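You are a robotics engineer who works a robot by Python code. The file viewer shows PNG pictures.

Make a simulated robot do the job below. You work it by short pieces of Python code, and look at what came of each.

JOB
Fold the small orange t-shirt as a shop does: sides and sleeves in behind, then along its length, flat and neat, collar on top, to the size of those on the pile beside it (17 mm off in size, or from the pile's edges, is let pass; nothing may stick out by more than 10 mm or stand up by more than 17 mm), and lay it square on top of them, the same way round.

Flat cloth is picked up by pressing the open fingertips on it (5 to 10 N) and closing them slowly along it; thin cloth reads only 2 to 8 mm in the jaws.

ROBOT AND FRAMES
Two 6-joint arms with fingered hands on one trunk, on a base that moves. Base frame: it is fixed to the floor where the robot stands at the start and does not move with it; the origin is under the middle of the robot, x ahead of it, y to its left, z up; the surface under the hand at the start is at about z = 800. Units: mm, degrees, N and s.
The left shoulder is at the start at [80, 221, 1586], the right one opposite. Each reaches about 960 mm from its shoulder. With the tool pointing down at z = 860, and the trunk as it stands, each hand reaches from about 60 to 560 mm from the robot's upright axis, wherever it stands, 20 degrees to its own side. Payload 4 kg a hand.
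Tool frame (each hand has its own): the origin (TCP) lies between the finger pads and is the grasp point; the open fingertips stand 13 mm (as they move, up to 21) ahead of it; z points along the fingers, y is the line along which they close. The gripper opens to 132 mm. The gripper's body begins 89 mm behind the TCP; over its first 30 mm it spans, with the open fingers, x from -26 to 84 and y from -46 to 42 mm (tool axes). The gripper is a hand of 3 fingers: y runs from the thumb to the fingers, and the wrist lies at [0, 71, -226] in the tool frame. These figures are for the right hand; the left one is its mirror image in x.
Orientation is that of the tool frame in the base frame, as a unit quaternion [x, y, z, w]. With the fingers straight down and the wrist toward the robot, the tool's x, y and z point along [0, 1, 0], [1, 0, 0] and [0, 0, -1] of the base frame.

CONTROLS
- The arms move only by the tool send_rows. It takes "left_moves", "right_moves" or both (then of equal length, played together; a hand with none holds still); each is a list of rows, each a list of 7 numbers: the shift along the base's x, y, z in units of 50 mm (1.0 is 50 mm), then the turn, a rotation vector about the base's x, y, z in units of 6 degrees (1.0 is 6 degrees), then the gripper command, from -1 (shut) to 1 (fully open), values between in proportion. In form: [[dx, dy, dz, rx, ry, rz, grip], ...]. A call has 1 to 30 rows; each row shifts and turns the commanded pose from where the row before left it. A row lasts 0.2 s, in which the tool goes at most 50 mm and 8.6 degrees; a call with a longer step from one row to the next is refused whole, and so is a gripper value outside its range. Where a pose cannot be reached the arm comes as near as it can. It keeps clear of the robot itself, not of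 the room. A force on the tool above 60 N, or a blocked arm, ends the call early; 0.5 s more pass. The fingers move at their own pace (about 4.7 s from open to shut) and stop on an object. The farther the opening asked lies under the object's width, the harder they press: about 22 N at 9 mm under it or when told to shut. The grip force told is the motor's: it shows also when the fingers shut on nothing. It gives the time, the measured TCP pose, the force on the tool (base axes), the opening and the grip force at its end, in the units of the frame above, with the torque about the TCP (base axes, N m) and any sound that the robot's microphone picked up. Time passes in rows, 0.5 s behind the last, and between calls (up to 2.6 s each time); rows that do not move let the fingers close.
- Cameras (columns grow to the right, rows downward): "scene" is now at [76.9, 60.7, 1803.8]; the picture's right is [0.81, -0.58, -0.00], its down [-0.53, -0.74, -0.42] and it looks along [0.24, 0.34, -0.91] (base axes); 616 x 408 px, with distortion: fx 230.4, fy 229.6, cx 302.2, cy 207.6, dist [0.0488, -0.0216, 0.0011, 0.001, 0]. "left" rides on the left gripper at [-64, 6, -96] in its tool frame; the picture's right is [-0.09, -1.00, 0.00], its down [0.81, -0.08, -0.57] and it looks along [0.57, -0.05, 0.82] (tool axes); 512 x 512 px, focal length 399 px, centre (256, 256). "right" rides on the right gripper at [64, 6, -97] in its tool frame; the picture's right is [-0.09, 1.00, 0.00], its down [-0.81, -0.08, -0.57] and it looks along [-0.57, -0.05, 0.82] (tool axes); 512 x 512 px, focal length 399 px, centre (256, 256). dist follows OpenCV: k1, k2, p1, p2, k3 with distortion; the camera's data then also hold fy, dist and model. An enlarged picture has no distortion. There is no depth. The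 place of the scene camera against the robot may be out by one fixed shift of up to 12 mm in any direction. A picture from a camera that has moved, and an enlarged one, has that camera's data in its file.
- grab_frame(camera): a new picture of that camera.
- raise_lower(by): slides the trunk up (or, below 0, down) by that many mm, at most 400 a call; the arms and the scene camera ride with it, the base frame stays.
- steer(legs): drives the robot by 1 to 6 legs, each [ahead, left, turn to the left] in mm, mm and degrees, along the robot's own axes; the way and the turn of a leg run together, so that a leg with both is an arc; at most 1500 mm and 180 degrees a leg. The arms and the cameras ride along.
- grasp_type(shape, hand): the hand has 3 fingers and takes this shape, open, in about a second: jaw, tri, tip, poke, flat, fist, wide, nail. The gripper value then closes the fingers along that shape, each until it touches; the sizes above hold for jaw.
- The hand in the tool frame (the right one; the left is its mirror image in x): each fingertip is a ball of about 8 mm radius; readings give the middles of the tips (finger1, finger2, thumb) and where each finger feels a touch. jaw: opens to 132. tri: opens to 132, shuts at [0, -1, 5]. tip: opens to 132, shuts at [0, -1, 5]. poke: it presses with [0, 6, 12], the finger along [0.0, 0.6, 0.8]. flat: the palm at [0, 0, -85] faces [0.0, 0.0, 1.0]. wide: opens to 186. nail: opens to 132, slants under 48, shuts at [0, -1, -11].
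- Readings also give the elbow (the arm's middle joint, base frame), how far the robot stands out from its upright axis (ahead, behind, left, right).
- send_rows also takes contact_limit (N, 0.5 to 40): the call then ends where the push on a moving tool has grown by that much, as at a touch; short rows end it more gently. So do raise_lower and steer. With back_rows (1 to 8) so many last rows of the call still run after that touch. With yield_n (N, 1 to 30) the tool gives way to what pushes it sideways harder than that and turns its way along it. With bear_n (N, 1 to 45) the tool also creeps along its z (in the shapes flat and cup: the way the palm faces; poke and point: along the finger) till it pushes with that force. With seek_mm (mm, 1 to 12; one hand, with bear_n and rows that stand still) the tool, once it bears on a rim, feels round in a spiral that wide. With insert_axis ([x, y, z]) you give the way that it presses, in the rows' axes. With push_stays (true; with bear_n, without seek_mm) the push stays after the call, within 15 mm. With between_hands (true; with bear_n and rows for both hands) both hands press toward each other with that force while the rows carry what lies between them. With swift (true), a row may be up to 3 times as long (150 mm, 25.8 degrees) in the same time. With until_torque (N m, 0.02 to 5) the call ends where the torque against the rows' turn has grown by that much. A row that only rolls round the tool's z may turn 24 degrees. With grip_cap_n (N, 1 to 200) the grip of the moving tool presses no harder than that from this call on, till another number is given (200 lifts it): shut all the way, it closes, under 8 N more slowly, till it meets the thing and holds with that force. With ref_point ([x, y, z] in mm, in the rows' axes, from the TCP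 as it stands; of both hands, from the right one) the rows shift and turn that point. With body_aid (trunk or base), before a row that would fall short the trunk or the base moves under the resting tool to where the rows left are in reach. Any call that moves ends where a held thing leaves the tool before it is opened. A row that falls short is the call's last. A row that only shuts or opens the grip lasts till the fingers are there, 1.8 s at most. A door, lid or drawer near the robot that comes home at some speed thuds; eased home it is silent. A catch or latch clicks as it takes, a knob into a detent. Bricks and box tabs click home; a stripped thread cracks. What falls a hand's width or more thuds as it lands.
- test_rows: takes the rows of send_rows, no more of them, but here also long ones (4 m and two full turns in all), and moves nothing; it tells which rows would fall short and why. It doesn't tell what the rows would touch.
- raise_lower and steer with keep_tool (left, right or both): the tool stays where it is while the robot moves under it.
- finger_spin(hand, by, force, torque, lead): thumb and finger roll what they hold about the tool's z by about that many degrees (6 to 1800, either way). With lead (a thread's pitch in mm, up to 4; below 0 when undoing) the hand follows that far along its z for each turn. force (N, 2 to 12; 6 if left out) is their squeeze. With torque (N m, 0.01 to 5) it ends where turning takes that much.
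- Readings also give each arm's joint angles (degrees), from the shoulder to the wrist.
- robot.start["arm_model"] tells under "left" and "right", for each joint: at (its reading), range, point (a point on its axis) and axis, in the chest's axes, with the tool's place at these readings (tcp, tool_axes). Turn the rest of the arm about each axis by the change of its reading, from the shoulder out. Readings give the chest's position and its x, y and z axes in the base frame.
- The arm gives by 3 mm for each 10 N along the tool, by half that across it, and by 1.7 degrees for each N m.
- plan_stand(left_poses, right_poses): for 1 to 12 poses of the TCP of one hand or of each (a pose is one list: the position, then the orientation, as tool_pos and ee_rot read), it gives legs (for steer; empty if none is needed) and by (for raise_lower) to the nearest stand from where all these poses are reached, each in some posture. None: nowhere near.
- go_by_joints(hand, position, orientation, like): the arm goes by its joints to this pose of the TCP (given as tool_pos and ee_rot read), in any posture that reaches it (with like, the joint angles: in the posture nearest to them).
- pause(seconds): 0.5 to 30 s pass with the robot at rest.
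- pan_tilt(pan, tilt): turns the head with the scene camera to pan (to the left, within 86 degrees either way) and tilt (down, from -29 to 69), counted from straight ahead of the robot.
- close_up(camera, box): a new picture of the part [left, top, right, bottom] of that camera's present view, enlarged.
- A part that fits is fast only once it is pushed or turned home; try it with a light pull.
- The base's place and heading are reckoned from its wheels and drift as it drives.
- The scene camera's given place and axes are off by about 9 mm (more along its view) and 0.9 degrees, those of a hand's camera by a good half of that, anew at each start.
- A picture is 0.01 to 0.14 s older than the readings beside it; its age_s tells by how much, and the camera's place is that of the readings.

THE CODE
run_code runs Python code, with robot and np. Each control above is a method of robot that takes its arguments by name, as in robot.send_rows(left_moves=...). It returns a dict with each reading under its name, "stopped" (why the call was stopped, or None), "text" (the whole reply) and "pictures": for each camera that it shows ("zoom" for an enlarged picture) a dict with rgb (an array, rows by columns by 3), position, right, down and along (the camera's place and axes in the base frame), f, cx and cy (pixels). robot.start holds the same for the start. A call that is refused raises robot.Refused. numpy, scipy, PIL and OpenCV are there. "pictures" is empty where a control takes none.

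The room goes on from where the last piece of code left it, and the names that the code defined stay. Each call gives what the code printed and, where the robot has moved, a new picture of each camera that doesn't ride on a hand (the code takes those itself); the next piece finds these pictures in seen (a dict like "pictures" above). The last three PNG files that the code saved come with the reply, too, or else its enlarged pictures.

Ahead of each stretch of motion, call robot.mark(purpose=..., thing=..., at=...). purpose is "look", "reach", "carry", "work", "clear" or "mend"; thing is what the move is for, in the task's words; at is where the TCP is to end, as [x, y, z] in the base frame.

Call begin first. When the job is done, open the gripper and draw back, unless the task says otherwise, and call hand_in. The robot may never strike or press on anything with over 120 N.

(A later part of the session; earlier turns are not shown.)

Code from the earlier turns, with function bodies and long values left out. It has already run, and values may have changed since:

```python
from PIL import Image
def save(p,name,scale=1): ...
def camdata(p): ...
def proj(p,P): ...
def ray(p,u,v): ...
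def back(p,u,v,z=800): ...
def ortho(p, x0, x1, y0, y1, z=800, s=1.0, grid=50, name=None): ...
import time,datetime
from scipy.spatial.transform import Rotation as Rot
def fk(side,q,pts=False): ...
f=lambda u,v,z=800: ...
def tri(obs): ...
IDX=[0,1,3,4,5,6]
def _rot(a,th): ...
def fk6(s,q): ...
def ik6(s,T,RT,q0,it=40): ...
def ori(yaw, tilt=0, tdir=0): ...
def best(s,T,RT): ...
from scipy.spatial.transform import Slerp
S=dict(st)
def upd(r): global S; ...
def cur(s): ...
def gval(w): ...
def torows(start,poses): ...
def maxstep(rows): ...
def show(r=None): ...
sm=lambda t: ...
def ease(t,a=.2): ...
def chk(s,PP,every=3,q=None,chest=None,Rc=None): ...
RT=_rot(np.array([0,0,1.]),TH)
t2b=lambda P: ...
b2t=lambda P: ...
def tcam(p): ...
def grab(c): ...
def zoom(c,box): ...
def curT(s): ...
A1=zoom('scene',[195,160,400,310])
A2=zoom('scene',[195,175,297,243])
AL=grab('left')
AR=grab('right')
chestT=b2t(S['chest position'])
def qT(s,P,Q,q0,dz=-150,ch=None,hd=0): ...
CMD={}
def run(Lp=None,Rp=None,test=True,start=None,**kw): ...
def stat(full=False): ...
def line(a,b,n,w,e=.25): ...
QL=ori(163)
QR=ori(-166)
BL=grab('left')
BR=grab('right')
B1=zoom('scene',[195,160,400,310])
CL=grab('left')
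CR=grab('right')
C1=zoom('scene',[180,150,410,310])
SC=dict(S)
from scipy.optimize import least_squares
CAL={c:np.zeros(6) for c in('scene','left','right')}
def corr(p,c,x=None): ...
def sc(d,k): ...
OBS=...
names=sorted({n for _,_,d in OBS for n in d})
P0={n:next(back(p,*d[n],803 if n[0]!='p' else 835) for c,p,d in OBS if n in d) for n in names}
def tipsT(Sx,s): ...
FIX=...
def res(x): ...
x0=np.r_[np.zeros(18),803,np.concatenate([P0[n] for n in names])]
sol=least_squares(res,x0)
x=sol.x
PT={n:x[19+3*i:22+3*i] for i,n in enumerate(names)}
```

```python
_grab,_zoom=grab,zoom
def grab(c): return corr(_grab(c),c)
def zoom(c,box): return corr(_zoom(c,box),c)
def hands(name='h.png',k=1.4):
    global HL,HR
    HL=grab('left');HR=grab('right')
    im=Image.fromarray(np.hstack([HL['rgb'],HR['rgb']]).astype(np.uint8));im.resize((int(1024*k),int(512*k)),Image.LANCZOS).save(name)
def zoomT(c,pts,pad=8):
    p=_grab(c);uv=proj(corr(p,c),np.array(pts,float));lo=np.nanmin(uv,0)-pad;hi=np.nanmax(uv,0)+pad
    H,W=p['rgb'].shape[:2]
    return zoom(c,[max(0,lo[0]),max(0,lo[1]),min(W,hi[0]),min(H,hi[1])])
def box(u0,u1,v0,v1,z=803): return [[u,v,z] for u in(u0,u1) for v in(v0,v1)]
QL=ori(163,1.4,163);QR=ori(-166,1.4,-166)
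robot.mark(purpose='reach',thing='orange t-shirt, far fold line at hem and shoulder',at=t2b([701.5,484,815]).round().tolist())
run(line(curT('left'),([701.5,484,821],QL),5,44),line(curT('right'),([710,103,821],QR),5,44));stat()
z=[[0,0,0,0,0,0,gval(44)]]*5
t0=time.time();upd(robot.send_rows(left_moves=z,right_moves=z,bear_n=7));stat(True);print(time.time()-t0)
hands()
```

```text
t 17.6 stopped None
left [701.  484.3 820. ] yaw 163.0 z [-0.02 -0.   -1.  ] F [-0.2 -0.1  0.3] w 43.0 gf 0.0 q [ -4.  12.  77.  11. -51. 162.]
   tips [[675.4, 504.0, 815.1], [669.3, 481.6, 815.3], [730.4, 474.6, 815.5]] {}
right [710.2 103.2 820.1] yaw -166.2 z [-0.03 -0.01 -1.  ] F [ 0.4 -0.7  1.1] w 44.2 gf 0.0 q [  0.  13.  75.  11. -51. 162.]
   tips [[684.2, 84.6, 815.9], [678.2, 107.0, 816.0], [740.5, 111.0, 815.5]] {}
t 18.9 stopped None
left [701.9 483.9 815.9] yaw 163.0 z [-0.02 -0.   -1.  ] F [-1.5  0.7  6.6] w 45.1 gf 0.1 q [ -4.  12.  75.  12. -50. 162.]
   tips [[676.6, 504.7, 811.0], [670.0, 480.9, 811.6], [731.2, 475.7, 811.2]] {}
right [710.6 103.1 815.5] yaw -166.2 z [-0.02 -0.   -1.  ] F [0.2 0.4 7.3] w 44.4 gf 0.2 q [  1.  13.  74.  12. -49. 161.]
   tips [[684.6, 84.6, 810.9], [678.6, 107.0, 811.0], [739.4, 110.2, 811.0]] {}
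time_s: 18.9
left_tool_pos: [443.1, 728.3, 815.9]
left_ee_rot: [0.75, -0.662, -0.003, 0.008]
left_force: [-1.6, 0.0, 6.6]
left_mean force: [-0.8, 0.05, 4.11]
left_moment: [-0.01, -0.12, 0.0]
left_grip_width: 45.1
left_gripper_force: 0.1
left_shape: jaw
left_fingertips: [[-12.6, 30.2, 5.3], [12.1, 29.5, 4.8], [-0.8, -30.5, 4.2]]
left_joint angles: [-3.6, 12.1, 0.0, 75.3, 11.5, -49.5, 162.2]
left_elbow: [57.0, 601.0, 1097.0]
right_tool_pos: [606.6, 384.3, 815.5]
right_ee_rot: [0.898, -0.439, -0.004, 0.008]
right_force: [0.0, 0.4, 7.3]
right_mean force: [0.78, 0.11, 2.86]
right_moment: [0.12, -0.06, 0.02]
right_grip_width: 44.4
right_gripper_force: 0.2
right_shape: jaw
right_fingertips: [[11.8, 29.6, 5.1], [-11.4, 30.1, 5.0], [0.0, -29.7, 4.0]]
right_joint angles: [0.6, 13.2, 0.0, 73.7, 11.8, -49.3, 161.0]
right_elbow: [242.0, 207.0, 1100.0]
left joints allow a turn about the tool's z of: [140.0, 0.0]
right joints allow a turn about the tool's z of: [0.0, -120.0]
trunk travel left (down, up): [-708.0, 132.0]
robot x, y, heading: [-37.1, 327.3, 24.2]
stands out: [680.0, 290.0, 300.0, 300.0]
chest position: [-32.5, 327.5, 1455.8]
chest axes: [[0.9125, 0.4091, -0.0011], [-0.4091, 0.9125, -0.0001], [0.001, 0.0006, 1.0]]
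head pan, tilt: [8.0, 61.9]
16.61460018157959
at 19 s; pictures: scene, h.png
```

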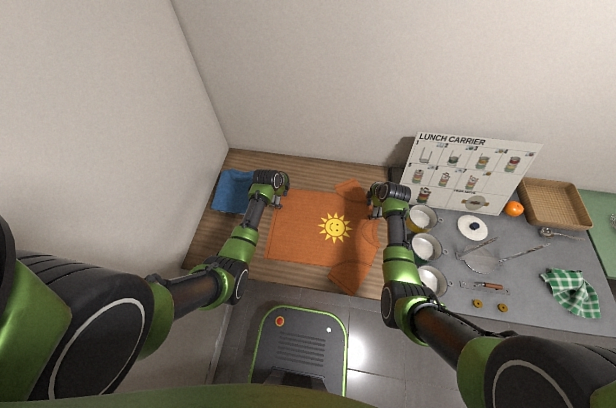

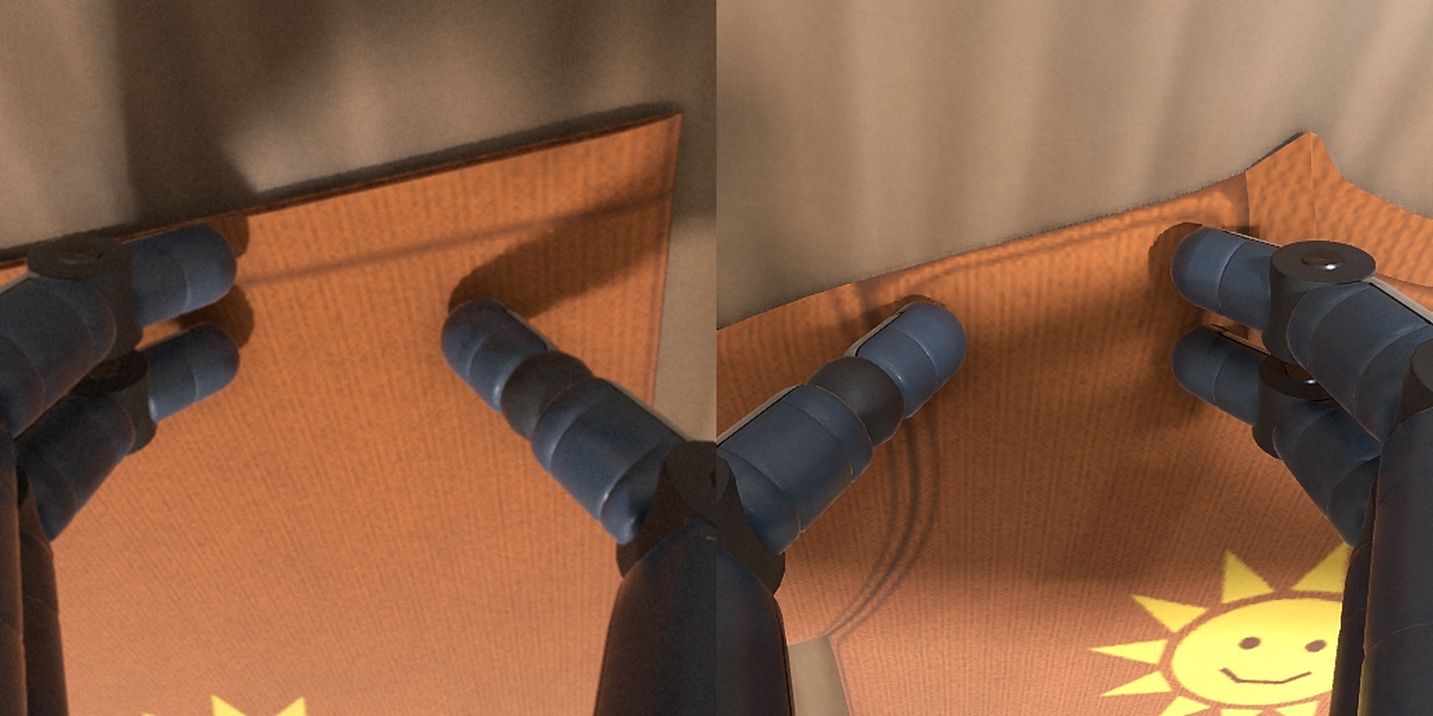

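```python
def pinch(w0=44,sides=('left','right'),bear=7,step=4.5,shift=None):
    ws=list(np.arange(w0-step,10,-step))+[0]*5
    a={}
    for s in sides:
        rows=[];pw=w0
        for w in ws:
            d=np.zeros(3)
            if shift is not None and s in shift:
                w_=max(w,pw-5.6,4);d=t2b(shift[s])*(pw-w_)/2/50;pw=w_
            rows.append([*map(float,d),0,0,0,gval(w)])
        a[s+'_moves']=rows
    return upd(robot.send_rows(**a,bear_n=bear))
robot.mark(purpose='work',thing='orange t-shirt: pinch the far fold line',at=S['left_tool_pos'])
t0=time.time();pinch();stat(True);print(time.time()-t0)
hands()
D1=zoomT('scene',box(340,880,40,530));save(D1,'z.png',1.6)
```

```text
t 23.7 stopped None
left [700.7 483.8 812.9] yaw 163.0 z [-0.02 -0.   -1.  ] F [-1.6  0.2  8.2] w 9.0 gf 21.8 q [ -4.  12.  75.  11. -49. 162.]
   tips [[697.0, 497.5, 811.0], [690.5, 474.1, 810.0], [705.9, 482.4, 812.3]] {}
right [709.5 102.6 813. ] yaw -166.2 z [-0.02 -0.01 -1.  ] F [ 0.7 -0.2  5.8] w 9.8 gf 21.9 q [  0.  13.  73.  12. -49. 161.]
   tips [[704.2, 89.3, 810.2], [698.7, 112.5, 810.7], [716.4, 104.9, 810.9]] {}
time_s: 23.7
left_tool_pos: [442.1, 727.8, 812.9]
left_ee_rot: [0.75, -0.662, -0.004, 0.009]
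left_force: [-1.5, -0.5, 8.2]
left_mean force: [-0.27, -0.46, 6.35]
left_moment: [0.06, 0.08, 0.0]
left_grip_width: 9.0
left_gripper_force: 21.8
left_shape: jaw
left_fingertips: [[-12.0, 7.5, 2.0], [12.3, 6.9, 3.1], [-0.1, -5.4, 0.5]]
left_joint angles: [-3.6, 12.1, 0.0, 74.7, 11.4, -49.3, 162.2]
left_elbow: [57.0, 601.0, 1097.0]
right_tool_pos: [605.8, 383.4, 813.0]
right_ee_rot: [0.898, -0.439, -0.005, 0.011]
right_force: [0.7, 0.1, 5.8]
right_mean force: [0.73, -0.33, 6.56]
right_moment: [-0.03, 0.28, 0.03]
right_grip_width: 9.8
right_gripper_force: 21.9
right_shape: jaw
right_fingertips: [[11.7, 8.3, 3.0], [-12.2, 8.1, 2.5], [-0.6, -7.2, 1.9]]
right_joint angles: [0.5, 13.4, 0.0, 73.1, 11.7, -49.3, 161.1]
right_elbow: [243.0, 207.0, 1100.0]
left joints allow a turn about the tool's z of: [130.0, 0.0]
right joints allow a turn about the tool's z of: [0.0, -120.0]
trunk travel left (down, up): [-708.0, 132.0]
robot x, y, heading: [-37.0, 327.3, 24.1]
stands out: [670.0, 290.0, 300.0, 300.0]
chest position: [-32.4, 327.1, 1455.7]
chest axes: [[0.9125, 0.4091, -0.001], [-0.4091, 0.9125, 0.0001], [0.001, 0.0003, 1.0]]
head pan, tilt: [8.0, 61.9]
76.16266179084778
at 24 s; pictures: scene, h.png, z.png
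```

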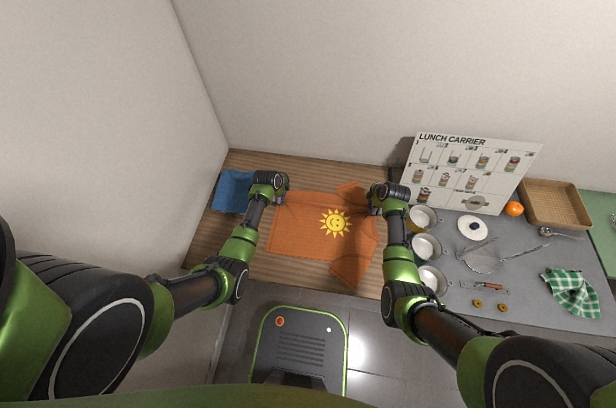

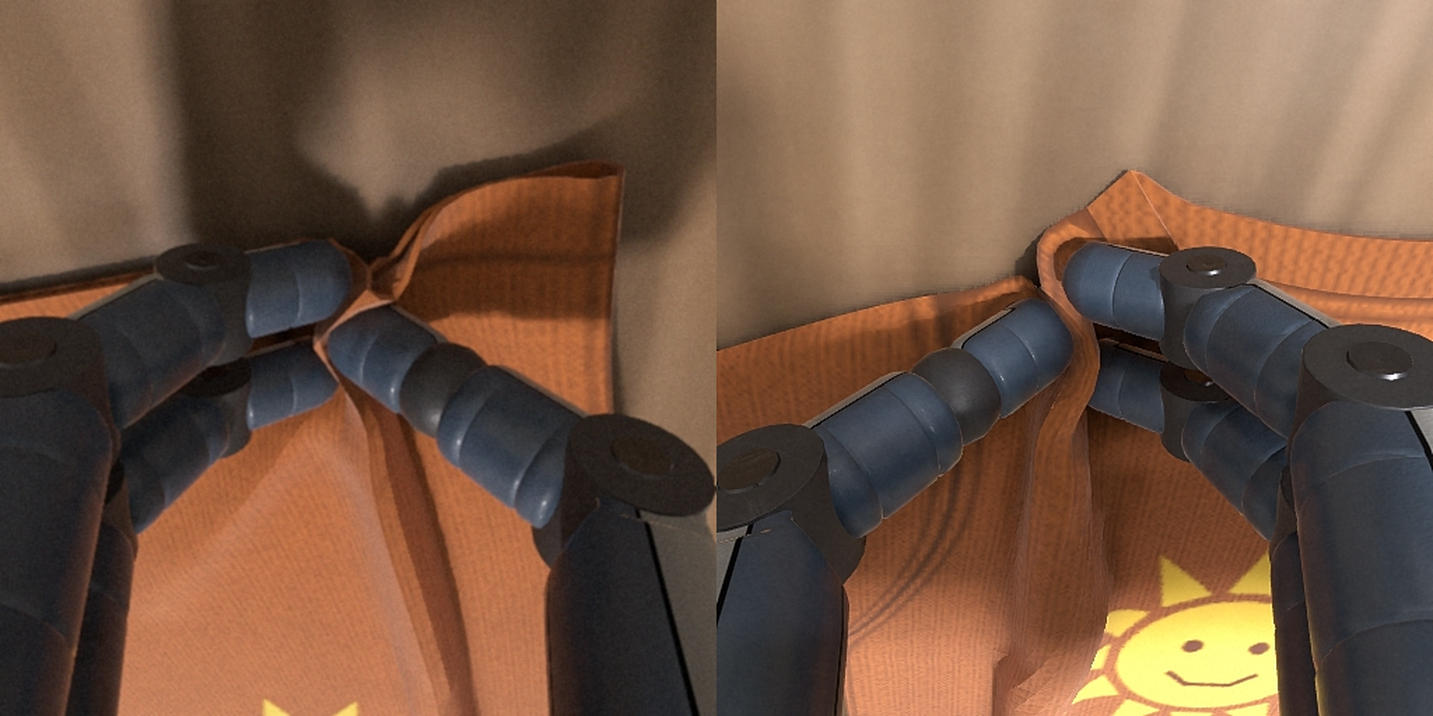

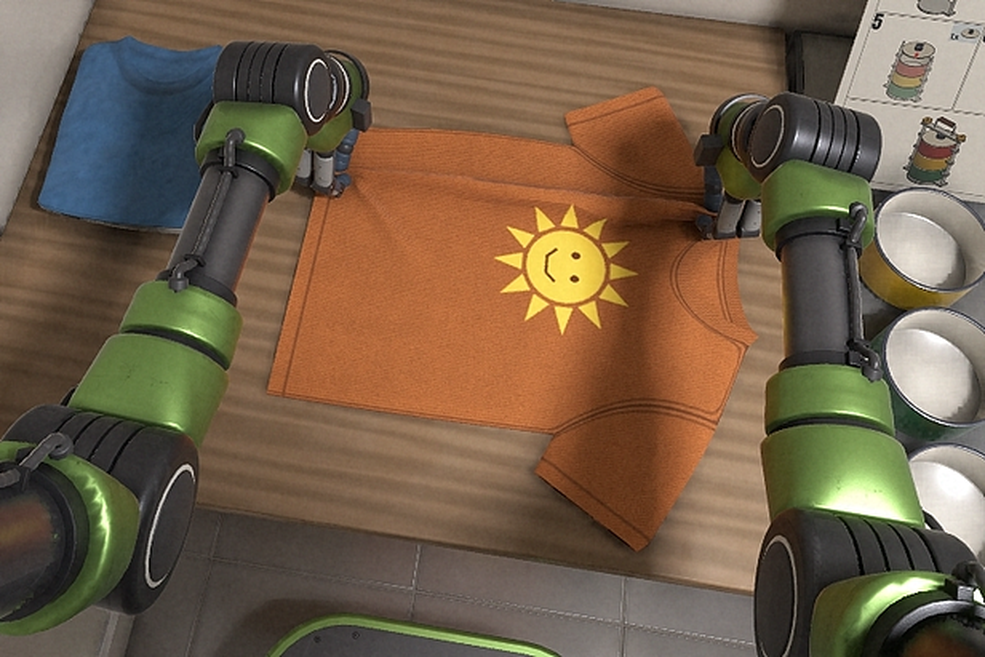

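```python
z1=zoom('left',[190,100,460,300]);z2=zoom('right',[170,110,340,300])
Image.fromarray(np.hstack([z1['rgb'],z2['rgb']]).astype(np.uint8)).resize((1500,750),Image.LANCZOS).save('h.png')
ortho(D1,330,900,20,560,z=803,s=1.7,name='o1.png')
```

```text
at 24 s; pictures: h.png, o1.png
```

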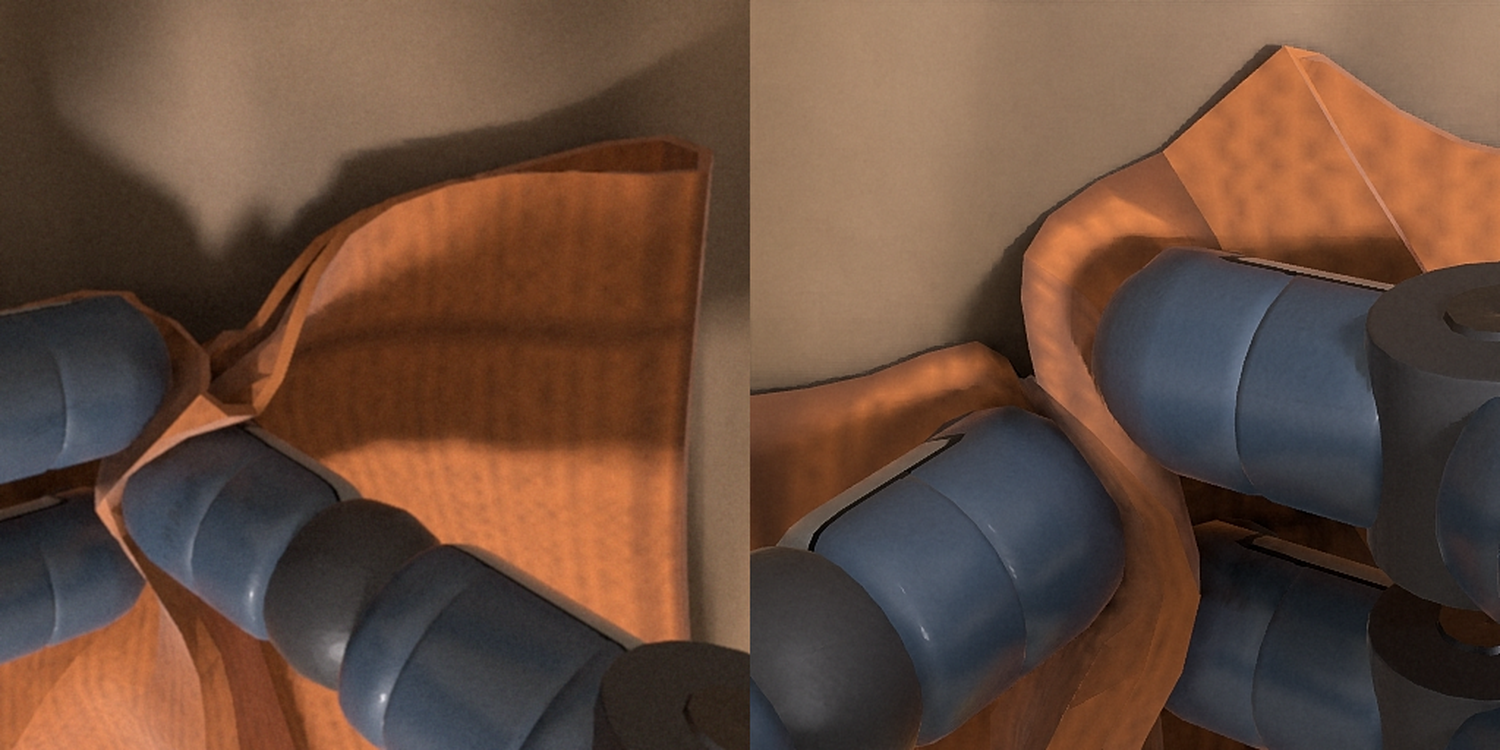

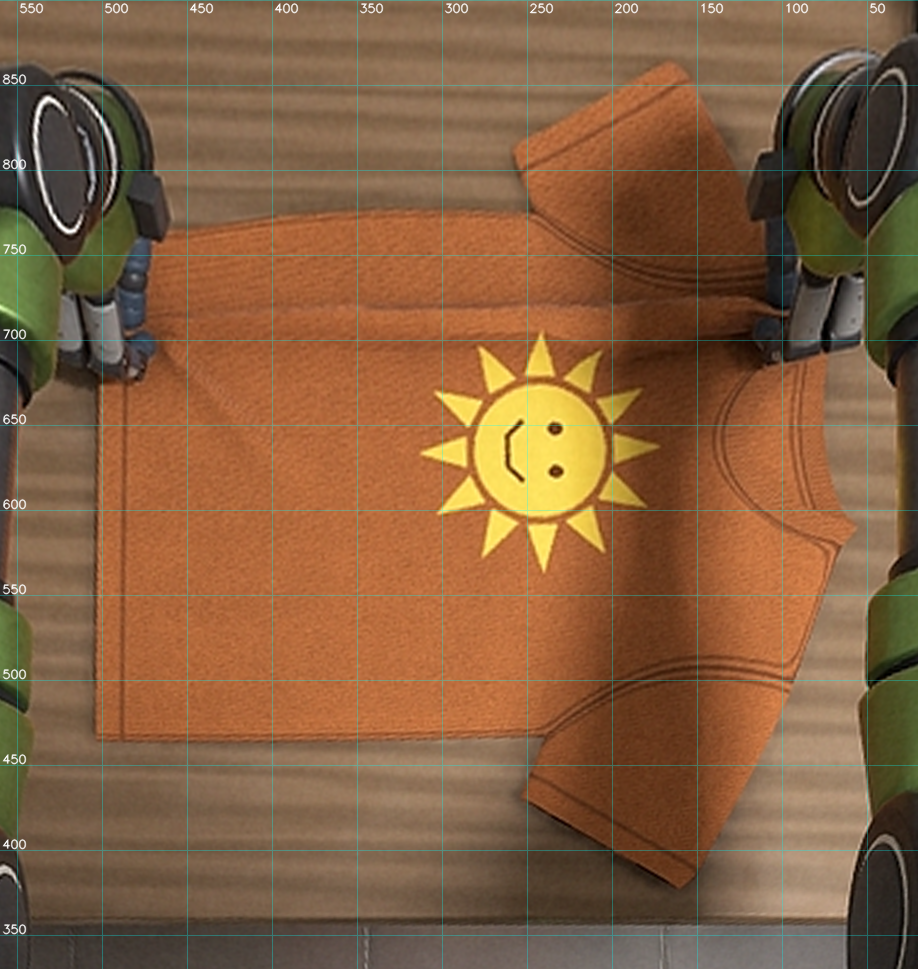

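```python
pL0,_=curT('left');pR0,_=curT('right')
def both(path,w=0,baseL=None,baseR=None,ql=None,qr=None):
    bl=pL0 if baseL is None else baseL;br=pR0 if baseR is None else baseR
    return ([(bl+[du,0,dz],ql if ql is not None else QL,w) for du,dz in path],[(br+[du,0,dz],qr if qr is not None else QR,w) for du,dz in path])
path=[(0,4),(-2,12),(-6,22),(-12,33),(-19,44),(-25,52)]
robot.mark(purpose='work',thing='orange t-shirt: fold the far side and sleeve in behind',at=t2b(pL0+[-135,0,168]).round().tolist())
t0=time.time();run(*both(path));stat();print(time.time()-t0)
hands()
D2=zoomT('scene',box(340,880,40,530));save(D2,'z.png',1.6)
z1=zoom('left',[150,60,460,330]);save(z1,'z1.png',1.6)
```

```text
t 25.5 stopped None
left [675.8 484.2 862.1] yaw 163.0 z [-0.03  0.01 -1.  ] F [ 0.2 -0.8 -0.3] w 8.6 gf 22.0 q [ -4.   7.  89.   9. -59. 165.]
   tips [[672.2, 498.0, 859.4], [665.6, 474.5, 859.2], [680.9, 483.3, 862.4]] {}
right [684.9 103.  861.5] yaw -166.2 z [-0.03 -0.01 -1.  ] F [ 0.6  0.5 -0.4] w 9.1 gf 22.2 q [  0.   8.  88.  10. -59. 163.]
   tips [[681.1, 89.7, 858.8], [674.0, 112.9, 859.2], [691.7, 105.3, 859.4]] {}
26.00815439224243
at 26 s; pictures: scene, h.png, z.png, z1.png
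```

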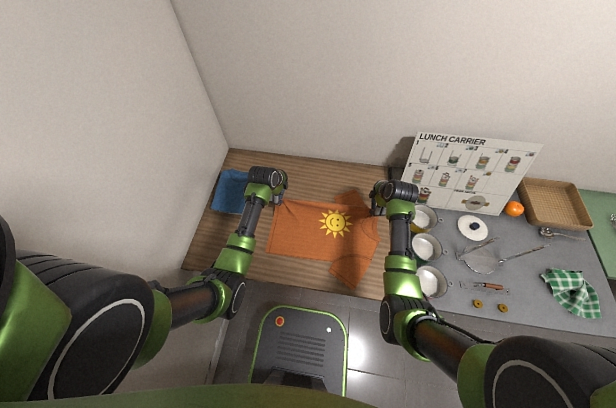

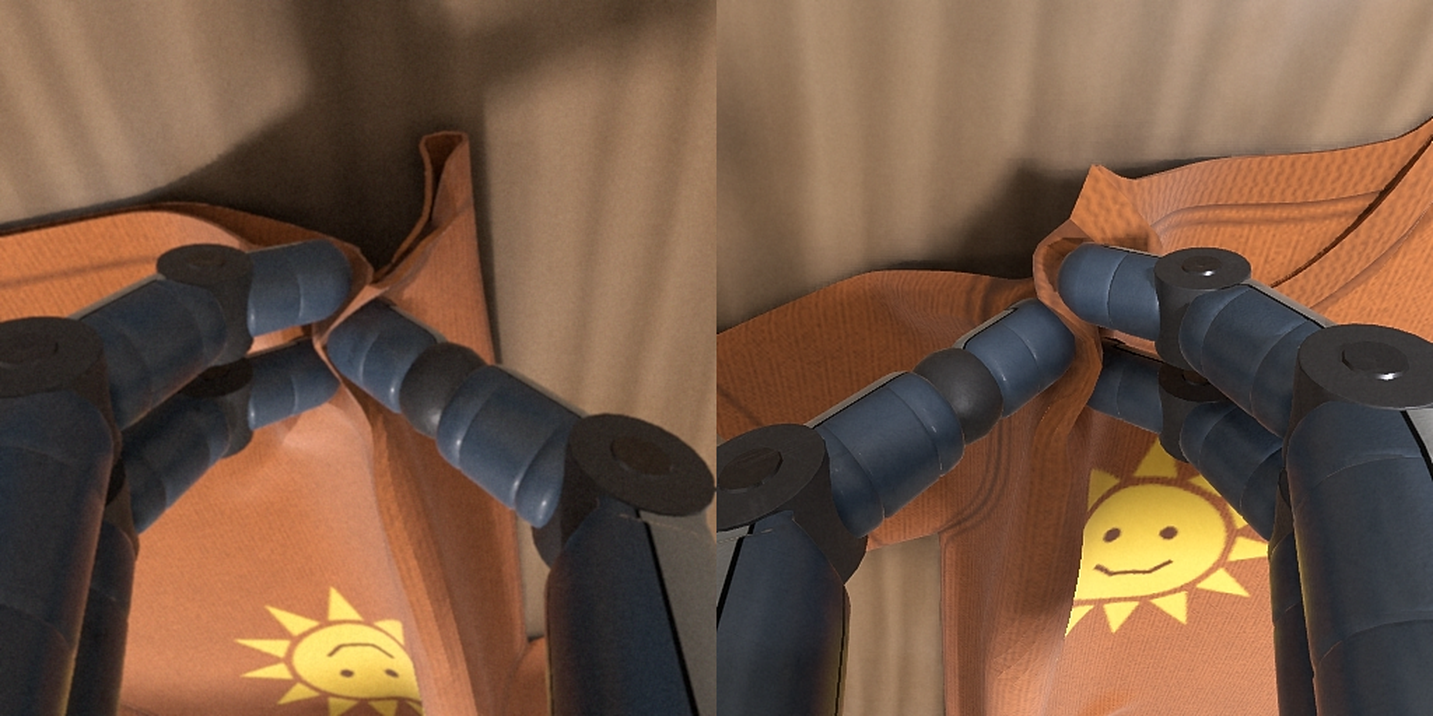

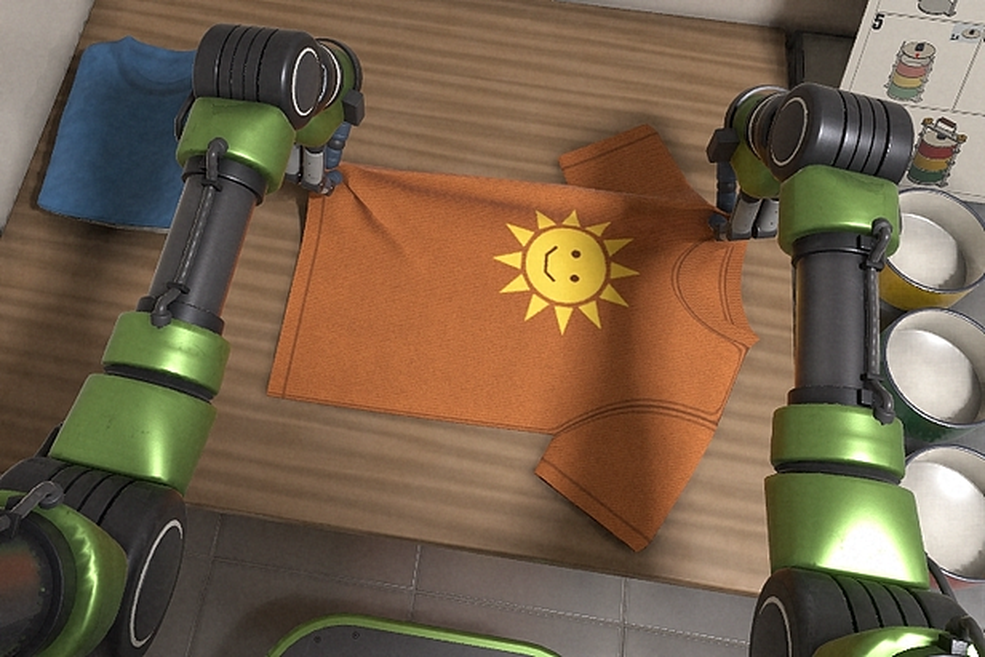

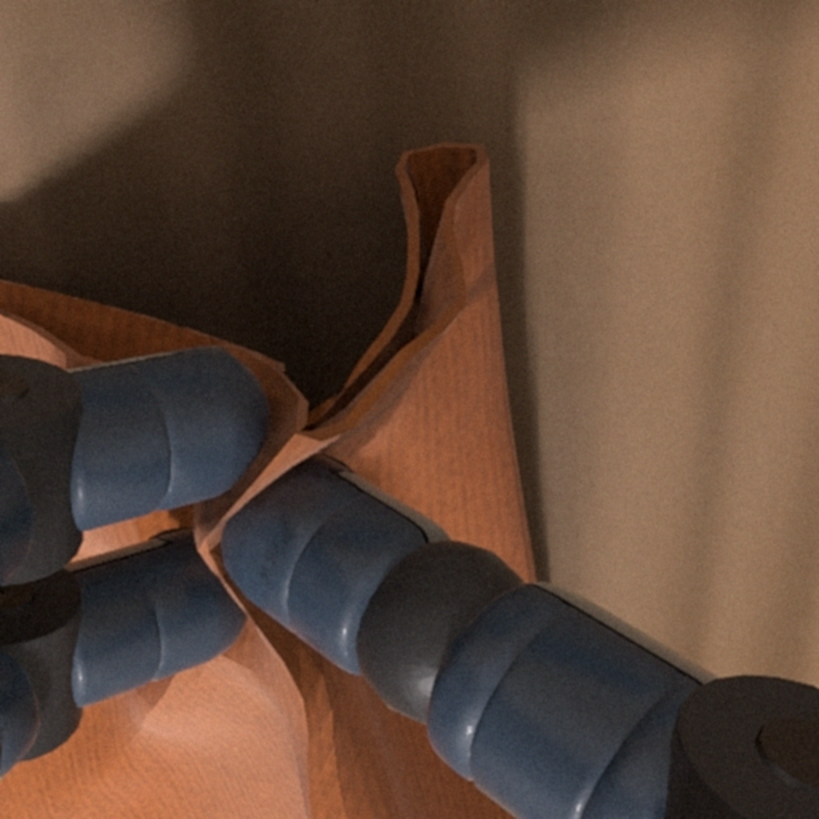

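```python
def curve(pts,n,e=.2):
    from scipy.interpolate import PchipInterpolator
    pts=np.array(pts,float);d=np.r_[0,np.cumsum(np.linalg.norm(np.diff(pts,axis=0),axis=1))]
    f=PchipInterpolator(d,pts);return [f(min(1,float(ease(i/n,e)))*d[-1]) for i in range(1,n+1)]
path=curve([(-25,49),(-60,100),(-100,146),(-135,172)],12)
t0=time.time();run(*both(path));stat();print(time.time()-t0)
hands()
D2=zoomT('scene',box(340,880,40,530));save(D2,'z.png',1.6)
```

```text
t 28.9 stopped None
left [566.4 483.5 984.7] yaw 163.0 z [-0.03  0.01 -1.  ] F [ 0.3 -0.3 -0.5] w 8.6 gf 22.4 q [ -6.  -5. 124.   7. -81. 170.]
   tips [[562.8, 497.2, 982.0], [556.1, 473.8, 981.8], [571.4, 482.5, 985.0]] {}
right [574.2 102.7 985. ] yaw -165.7 z [-0.03 -0.01 -1.  ] F [ 1.1 -0.  -0.1] w 9.1 gf 21.4 q [  1.  -4. 124.   9. -82. 167.]
   tips [[570.5, 89.4, 982.3], [563.3, 112.5, 982.7], [581.0, 105.0, 982.9]] {}
36.12717413902283
at 30 s; pictures: scene, h.png, z.png
```

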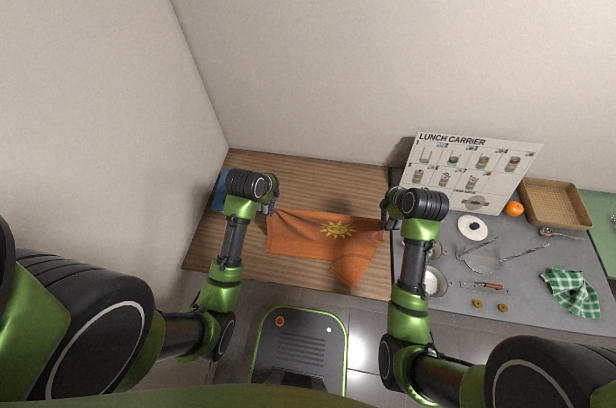

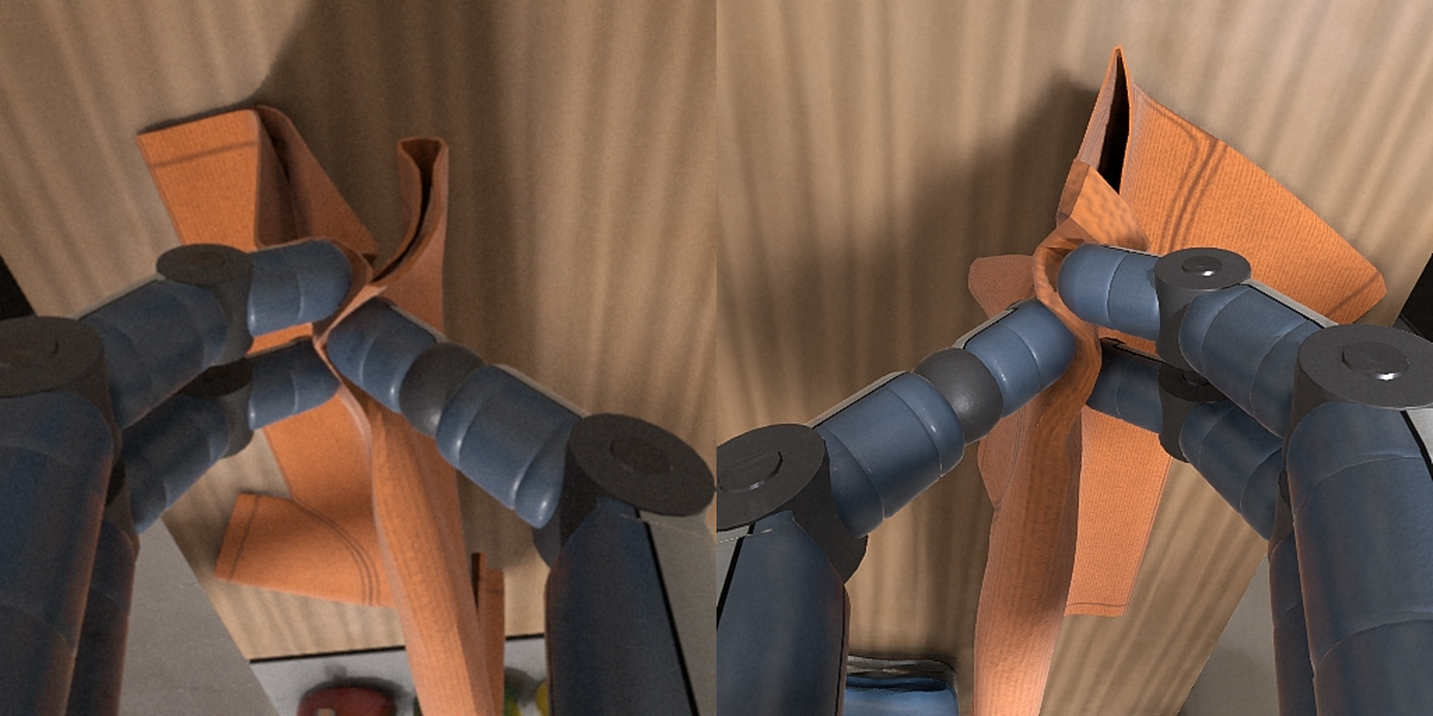

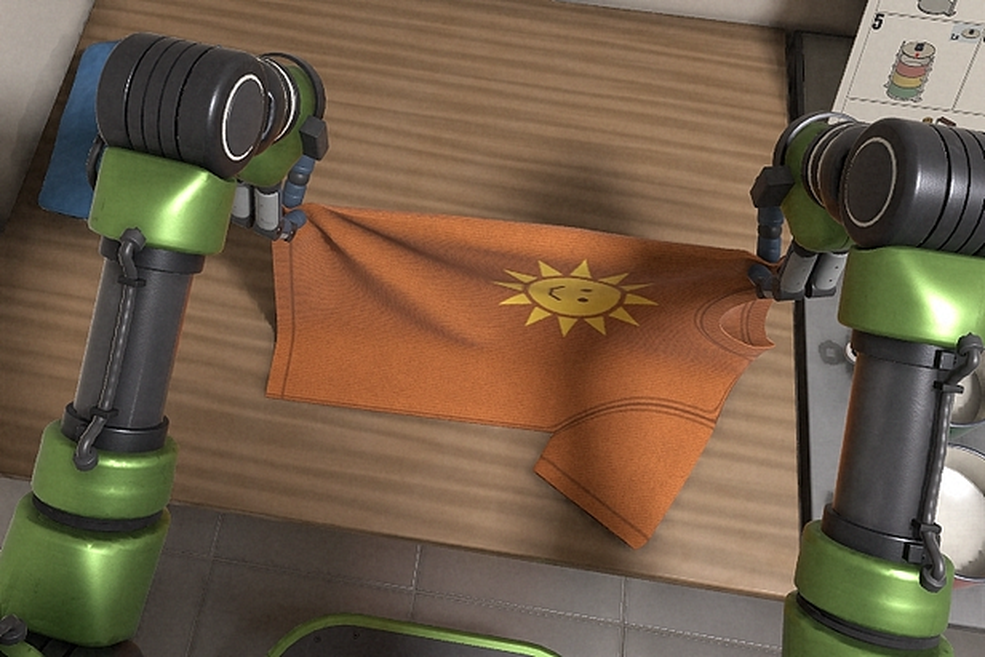

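```python
z1=zoom('left',[290,360,400,512]);z2=zoom('right',[130,140,290,400])
Image.fromarray(np.hstack([z1['rgb'],z2['rgb']]).astype(np.uint8)).resize((1500,750),Image.LANCZOS).save('h.png')
for z in(803,815,830,845,860,880):
    print(z,back(HR,181,187,z).round(),back(HR,188,345,z).round(),back(HL,345,396,z).round(),back(HL,358,408,z).round())
```

```text
803 [615. 175. 803.] [600. 348. 803.] [601. 151. 803.] [614. 127. 803.]
815 [613. 170. 815.] [600. 334. 815.] [601. 168. 815.] [613. 145. 815.]
830 [612. 162. 830.] [599. 318. 830.] [600. 189. 830.] [611. 167. 830.]
845 [610. 155. 845.] [598. 301. 845.] [599. 210. 845.] [610. 189. 845.]
860 [609. 148. 860.] [597. 285. 860.] [598. 231. 860.] [608. 212. 860.]
880 [607. 138. 880.] [596. 263. 880.] [596. 260. 880.] [606. 242. 880.]
at 30 s; pictures: h.png
```

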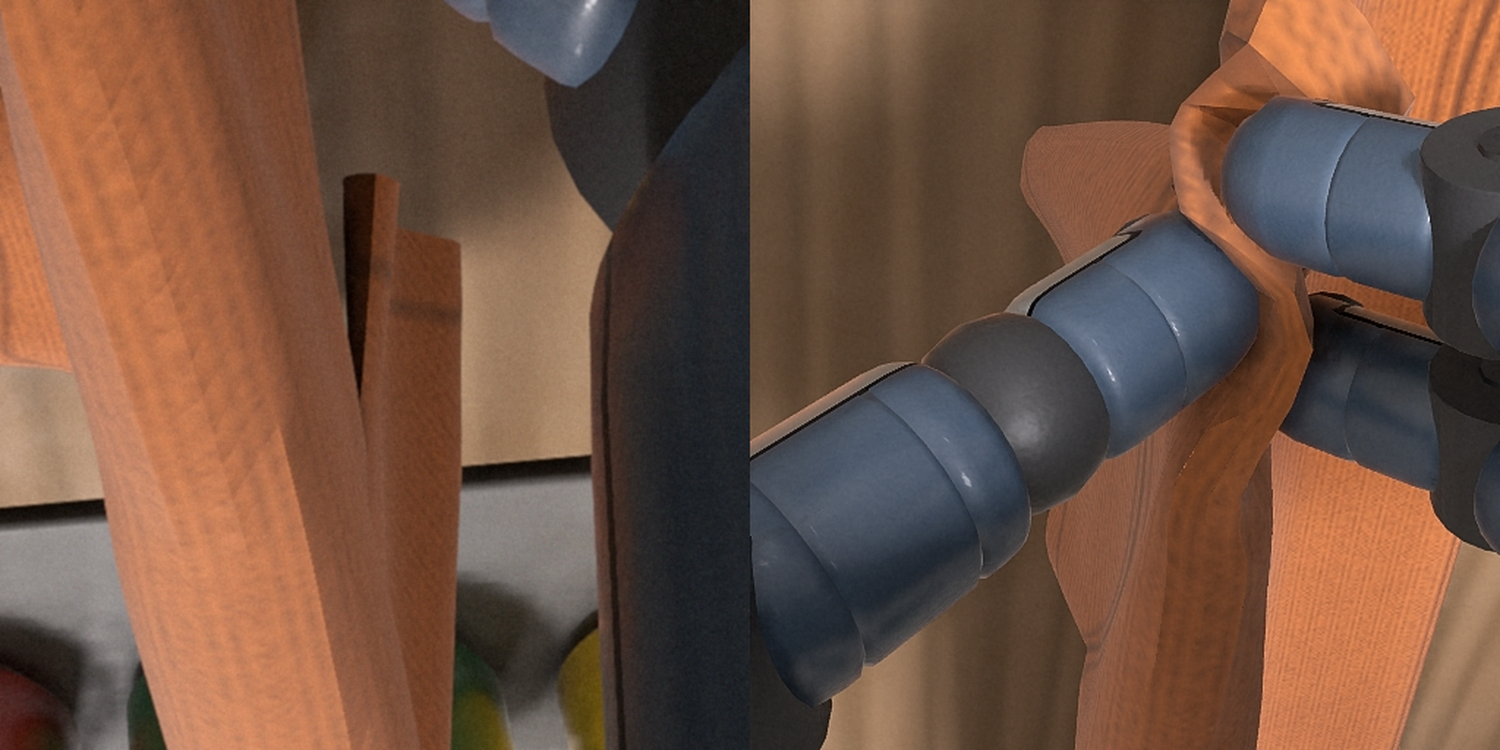

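```python
pL1,_=curT('left');pR1,_=curT('right')
QL2=ori(160,1.4,163);QR2=ori(-164,1.4,-166)
run(line(curT('left'),(pL1+[-36,2.5,-8],QL2),5,0),line(curT('right'),(pR1+[-36,-2.5,-8],QR2),5,0));stat()
hands()
D2=zoomT('scene',box(340,880,40,530));save(D2,'z.png',1.6)
```

```text
t 30.9 stopped None
left [530.3 486.  976.3] yaw 160.0 z [-0.02  0.01 -1.  ] F [ 0.3 -0.8 -0.4] w 8.6 gf 21.5 q [ -5. -11. 128.  10. -80. 166.]
   tips [[527.4, 500.0, 973.6], [519.5, 476.8, 973.4], [535.3, 484.9, 976.6]] {}
right [538.5 100.4 977. ] yaw -164.2 z [-0.02 -0.01 -1.  ] F [ 1.1  0.3 -0.2] w 9.1 gf 22.3 q [  2. -10. 128.  11. -80. 164.]
   tips [[535.2, 86.9, 974.3], [527.3, 109.9, 974.7], [545.2, 102.9, 974.9]] {}
at 32 s; pictures: scene, h.png, z.png
```

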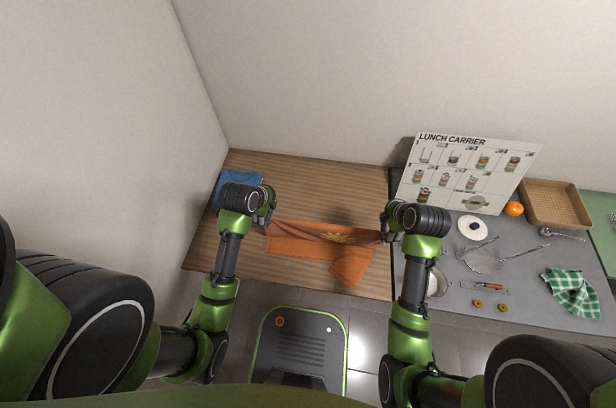

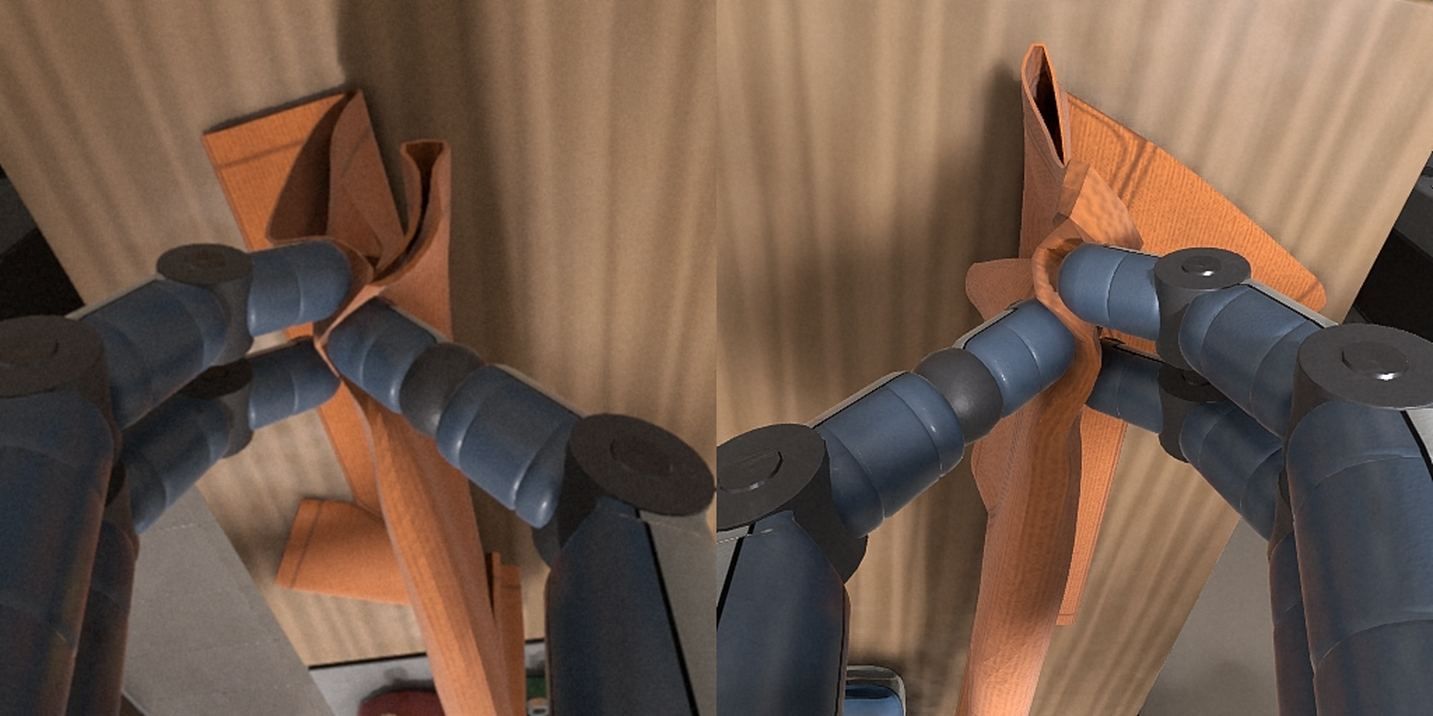

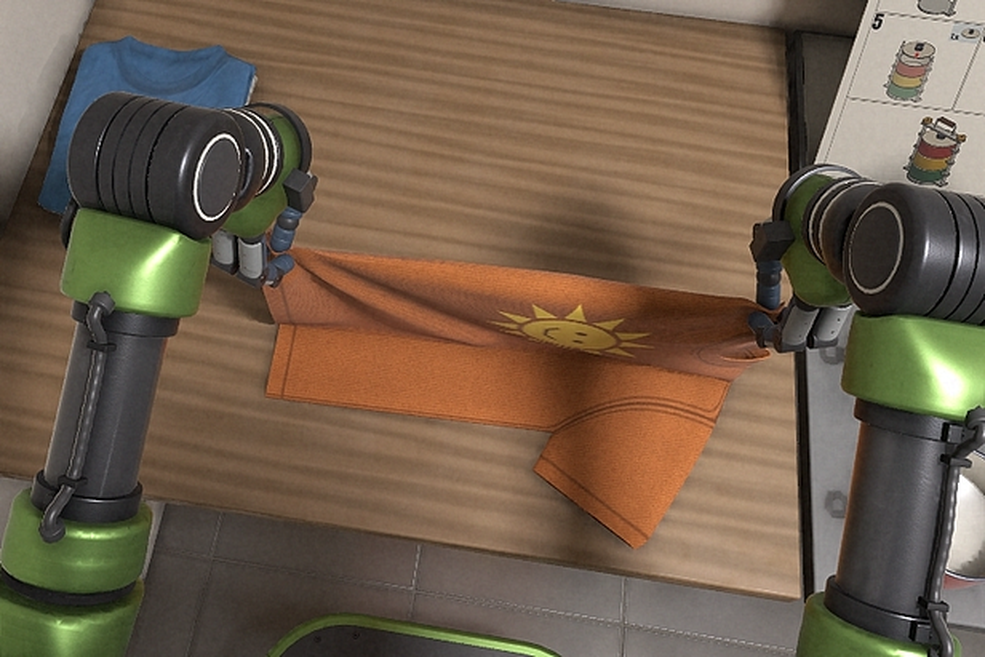

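```python
# knuckle places in the tool frame, from the left picture
P,Q=curT('left')
for nm,(u,v),xx in[('f1 knuckle',(146,187),-22),('f1 mid',(25,245),-24),('th dist',(303,280),0),('th mid',(453,325),-11)]:
    o=Q.T@(HL['position']-P);d=Q.T@ray(HL,u,v);print(nm,(o+d*(xx-o[0])/d[0]).round())
def lay(path,vL,vR,duL,yl,yr,tdir,w=0):
    Lp=[([u+duL,vL,z],ori(yl,tl,tdir),w) for u,z,tl in path];Rp=[([u,vR,z],ori(yr,tl,tdir),w) for u,z,tl in path];return Lp,Rp
def curve3(pts,n,e=.2):
    from scipy.interpolate import PchipInterpolator
    pts=np.array(pts,float);d=np.r_[0,np.cumsum(np.linalg.norm(np.diff(pts[:,:2],axis=0),axis=1))]
    f=PchipInterpolator(d,pts);return [f(min(1,float(ease(i/n,e)))*d[-1]) for i in range(1,n+1)]
path=curve3([(538.5,977,1.4),(548,961,3),(585,953,9),(630,930,17),(665,895,25)],13,.15)
Lp,Rp=lay(path,486,100.4,-8.5,160,-164,180)
Lp=[(np.array(p),q,w) for p,q,w in Lp];Rp=[(np.array(p),q,w) for p,q,w in Rp]
chk('left',[(t2b(p),RT@q,w) for p,q,w in Lp],4);chk('right',[(t2b(p),RT@q,w) for p,q,w in Rp],4)
robot.mark(purpose='work',thing='orange t-shirt: lay the far side and sleeve under',at=t2b([746,486,823]).round().tolist())
run(Lp,Rp);stat()
hands()
D2=zoomT('scene',box(340,880,40,530));save(D2,'z.png',1.6)
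```

```text
f1 knuckle [-22.  23. -15.]
f1 mid [-24.  36. -43.]
th dist [  0. -15. -16.]
th mid [-11. -40. -41.]
left 3 [315. 673. 956.] [ -3.  -3. 118.  11. -83. 166.] err 0.0 dq 4.0
left 7 [363. 695. 934.] [ -3.   9. 100.  12. -86. 166.] err 0.0 dq 5.0
left 11 [399. 711. 898.] [ -2.  20.  79.  12. -84. 166.] err 0.0 dq 5.0
left 12 [401. 712. 895.] [ -2.  21.  77.  12. -84. 165.] err 0.1 dq 2.0
right 3 [480. 325. 956.] [  1.  -2. 117.  11. -83. 165.] err 0.0 dq 4.0
right 7 [529. 346. 934.] [  1.  10.  99.  11. -86. 166.] err 0.0 dq 5.0
right 11 [564. 362. 898.] [  1.  21.  77.  10. -84. 166.] err 0.0 dq 5.0
right 12 [566. 363. 895.] [  1.  22.  76.  10. -84. 166.] err 0.1 dq 2.0
t 34.7 stopped None
left [655.9 486.2 894.8] yaw 158.2 z [-0.42 -0.   -0.91] F [ 0.2 -1.5  0.7] w 8.6 gf 22.2 q [ -2.  20.  79.  12. -85. 166.]
   tips [[652.1, 500.0, 893.3], [644.9, 476.9, 896.5], [660.6, 485.0, 893.1]] {}
right [664.6 100.4 894.5] yaw -162.5 z [-0.42 -0.   -0.91] F [ 2.2 -0.2 -0.6] w 9.0 gf 21.6 q [  1.  21.  78.  10. -84. 165.]
   tips [[660.5, 87.0, 893.2], [653.4, 109.9, 896.9], [669.1, 102.2, 891.7]] {}
at 35 s; pictures: scene, h.png, z.png
```

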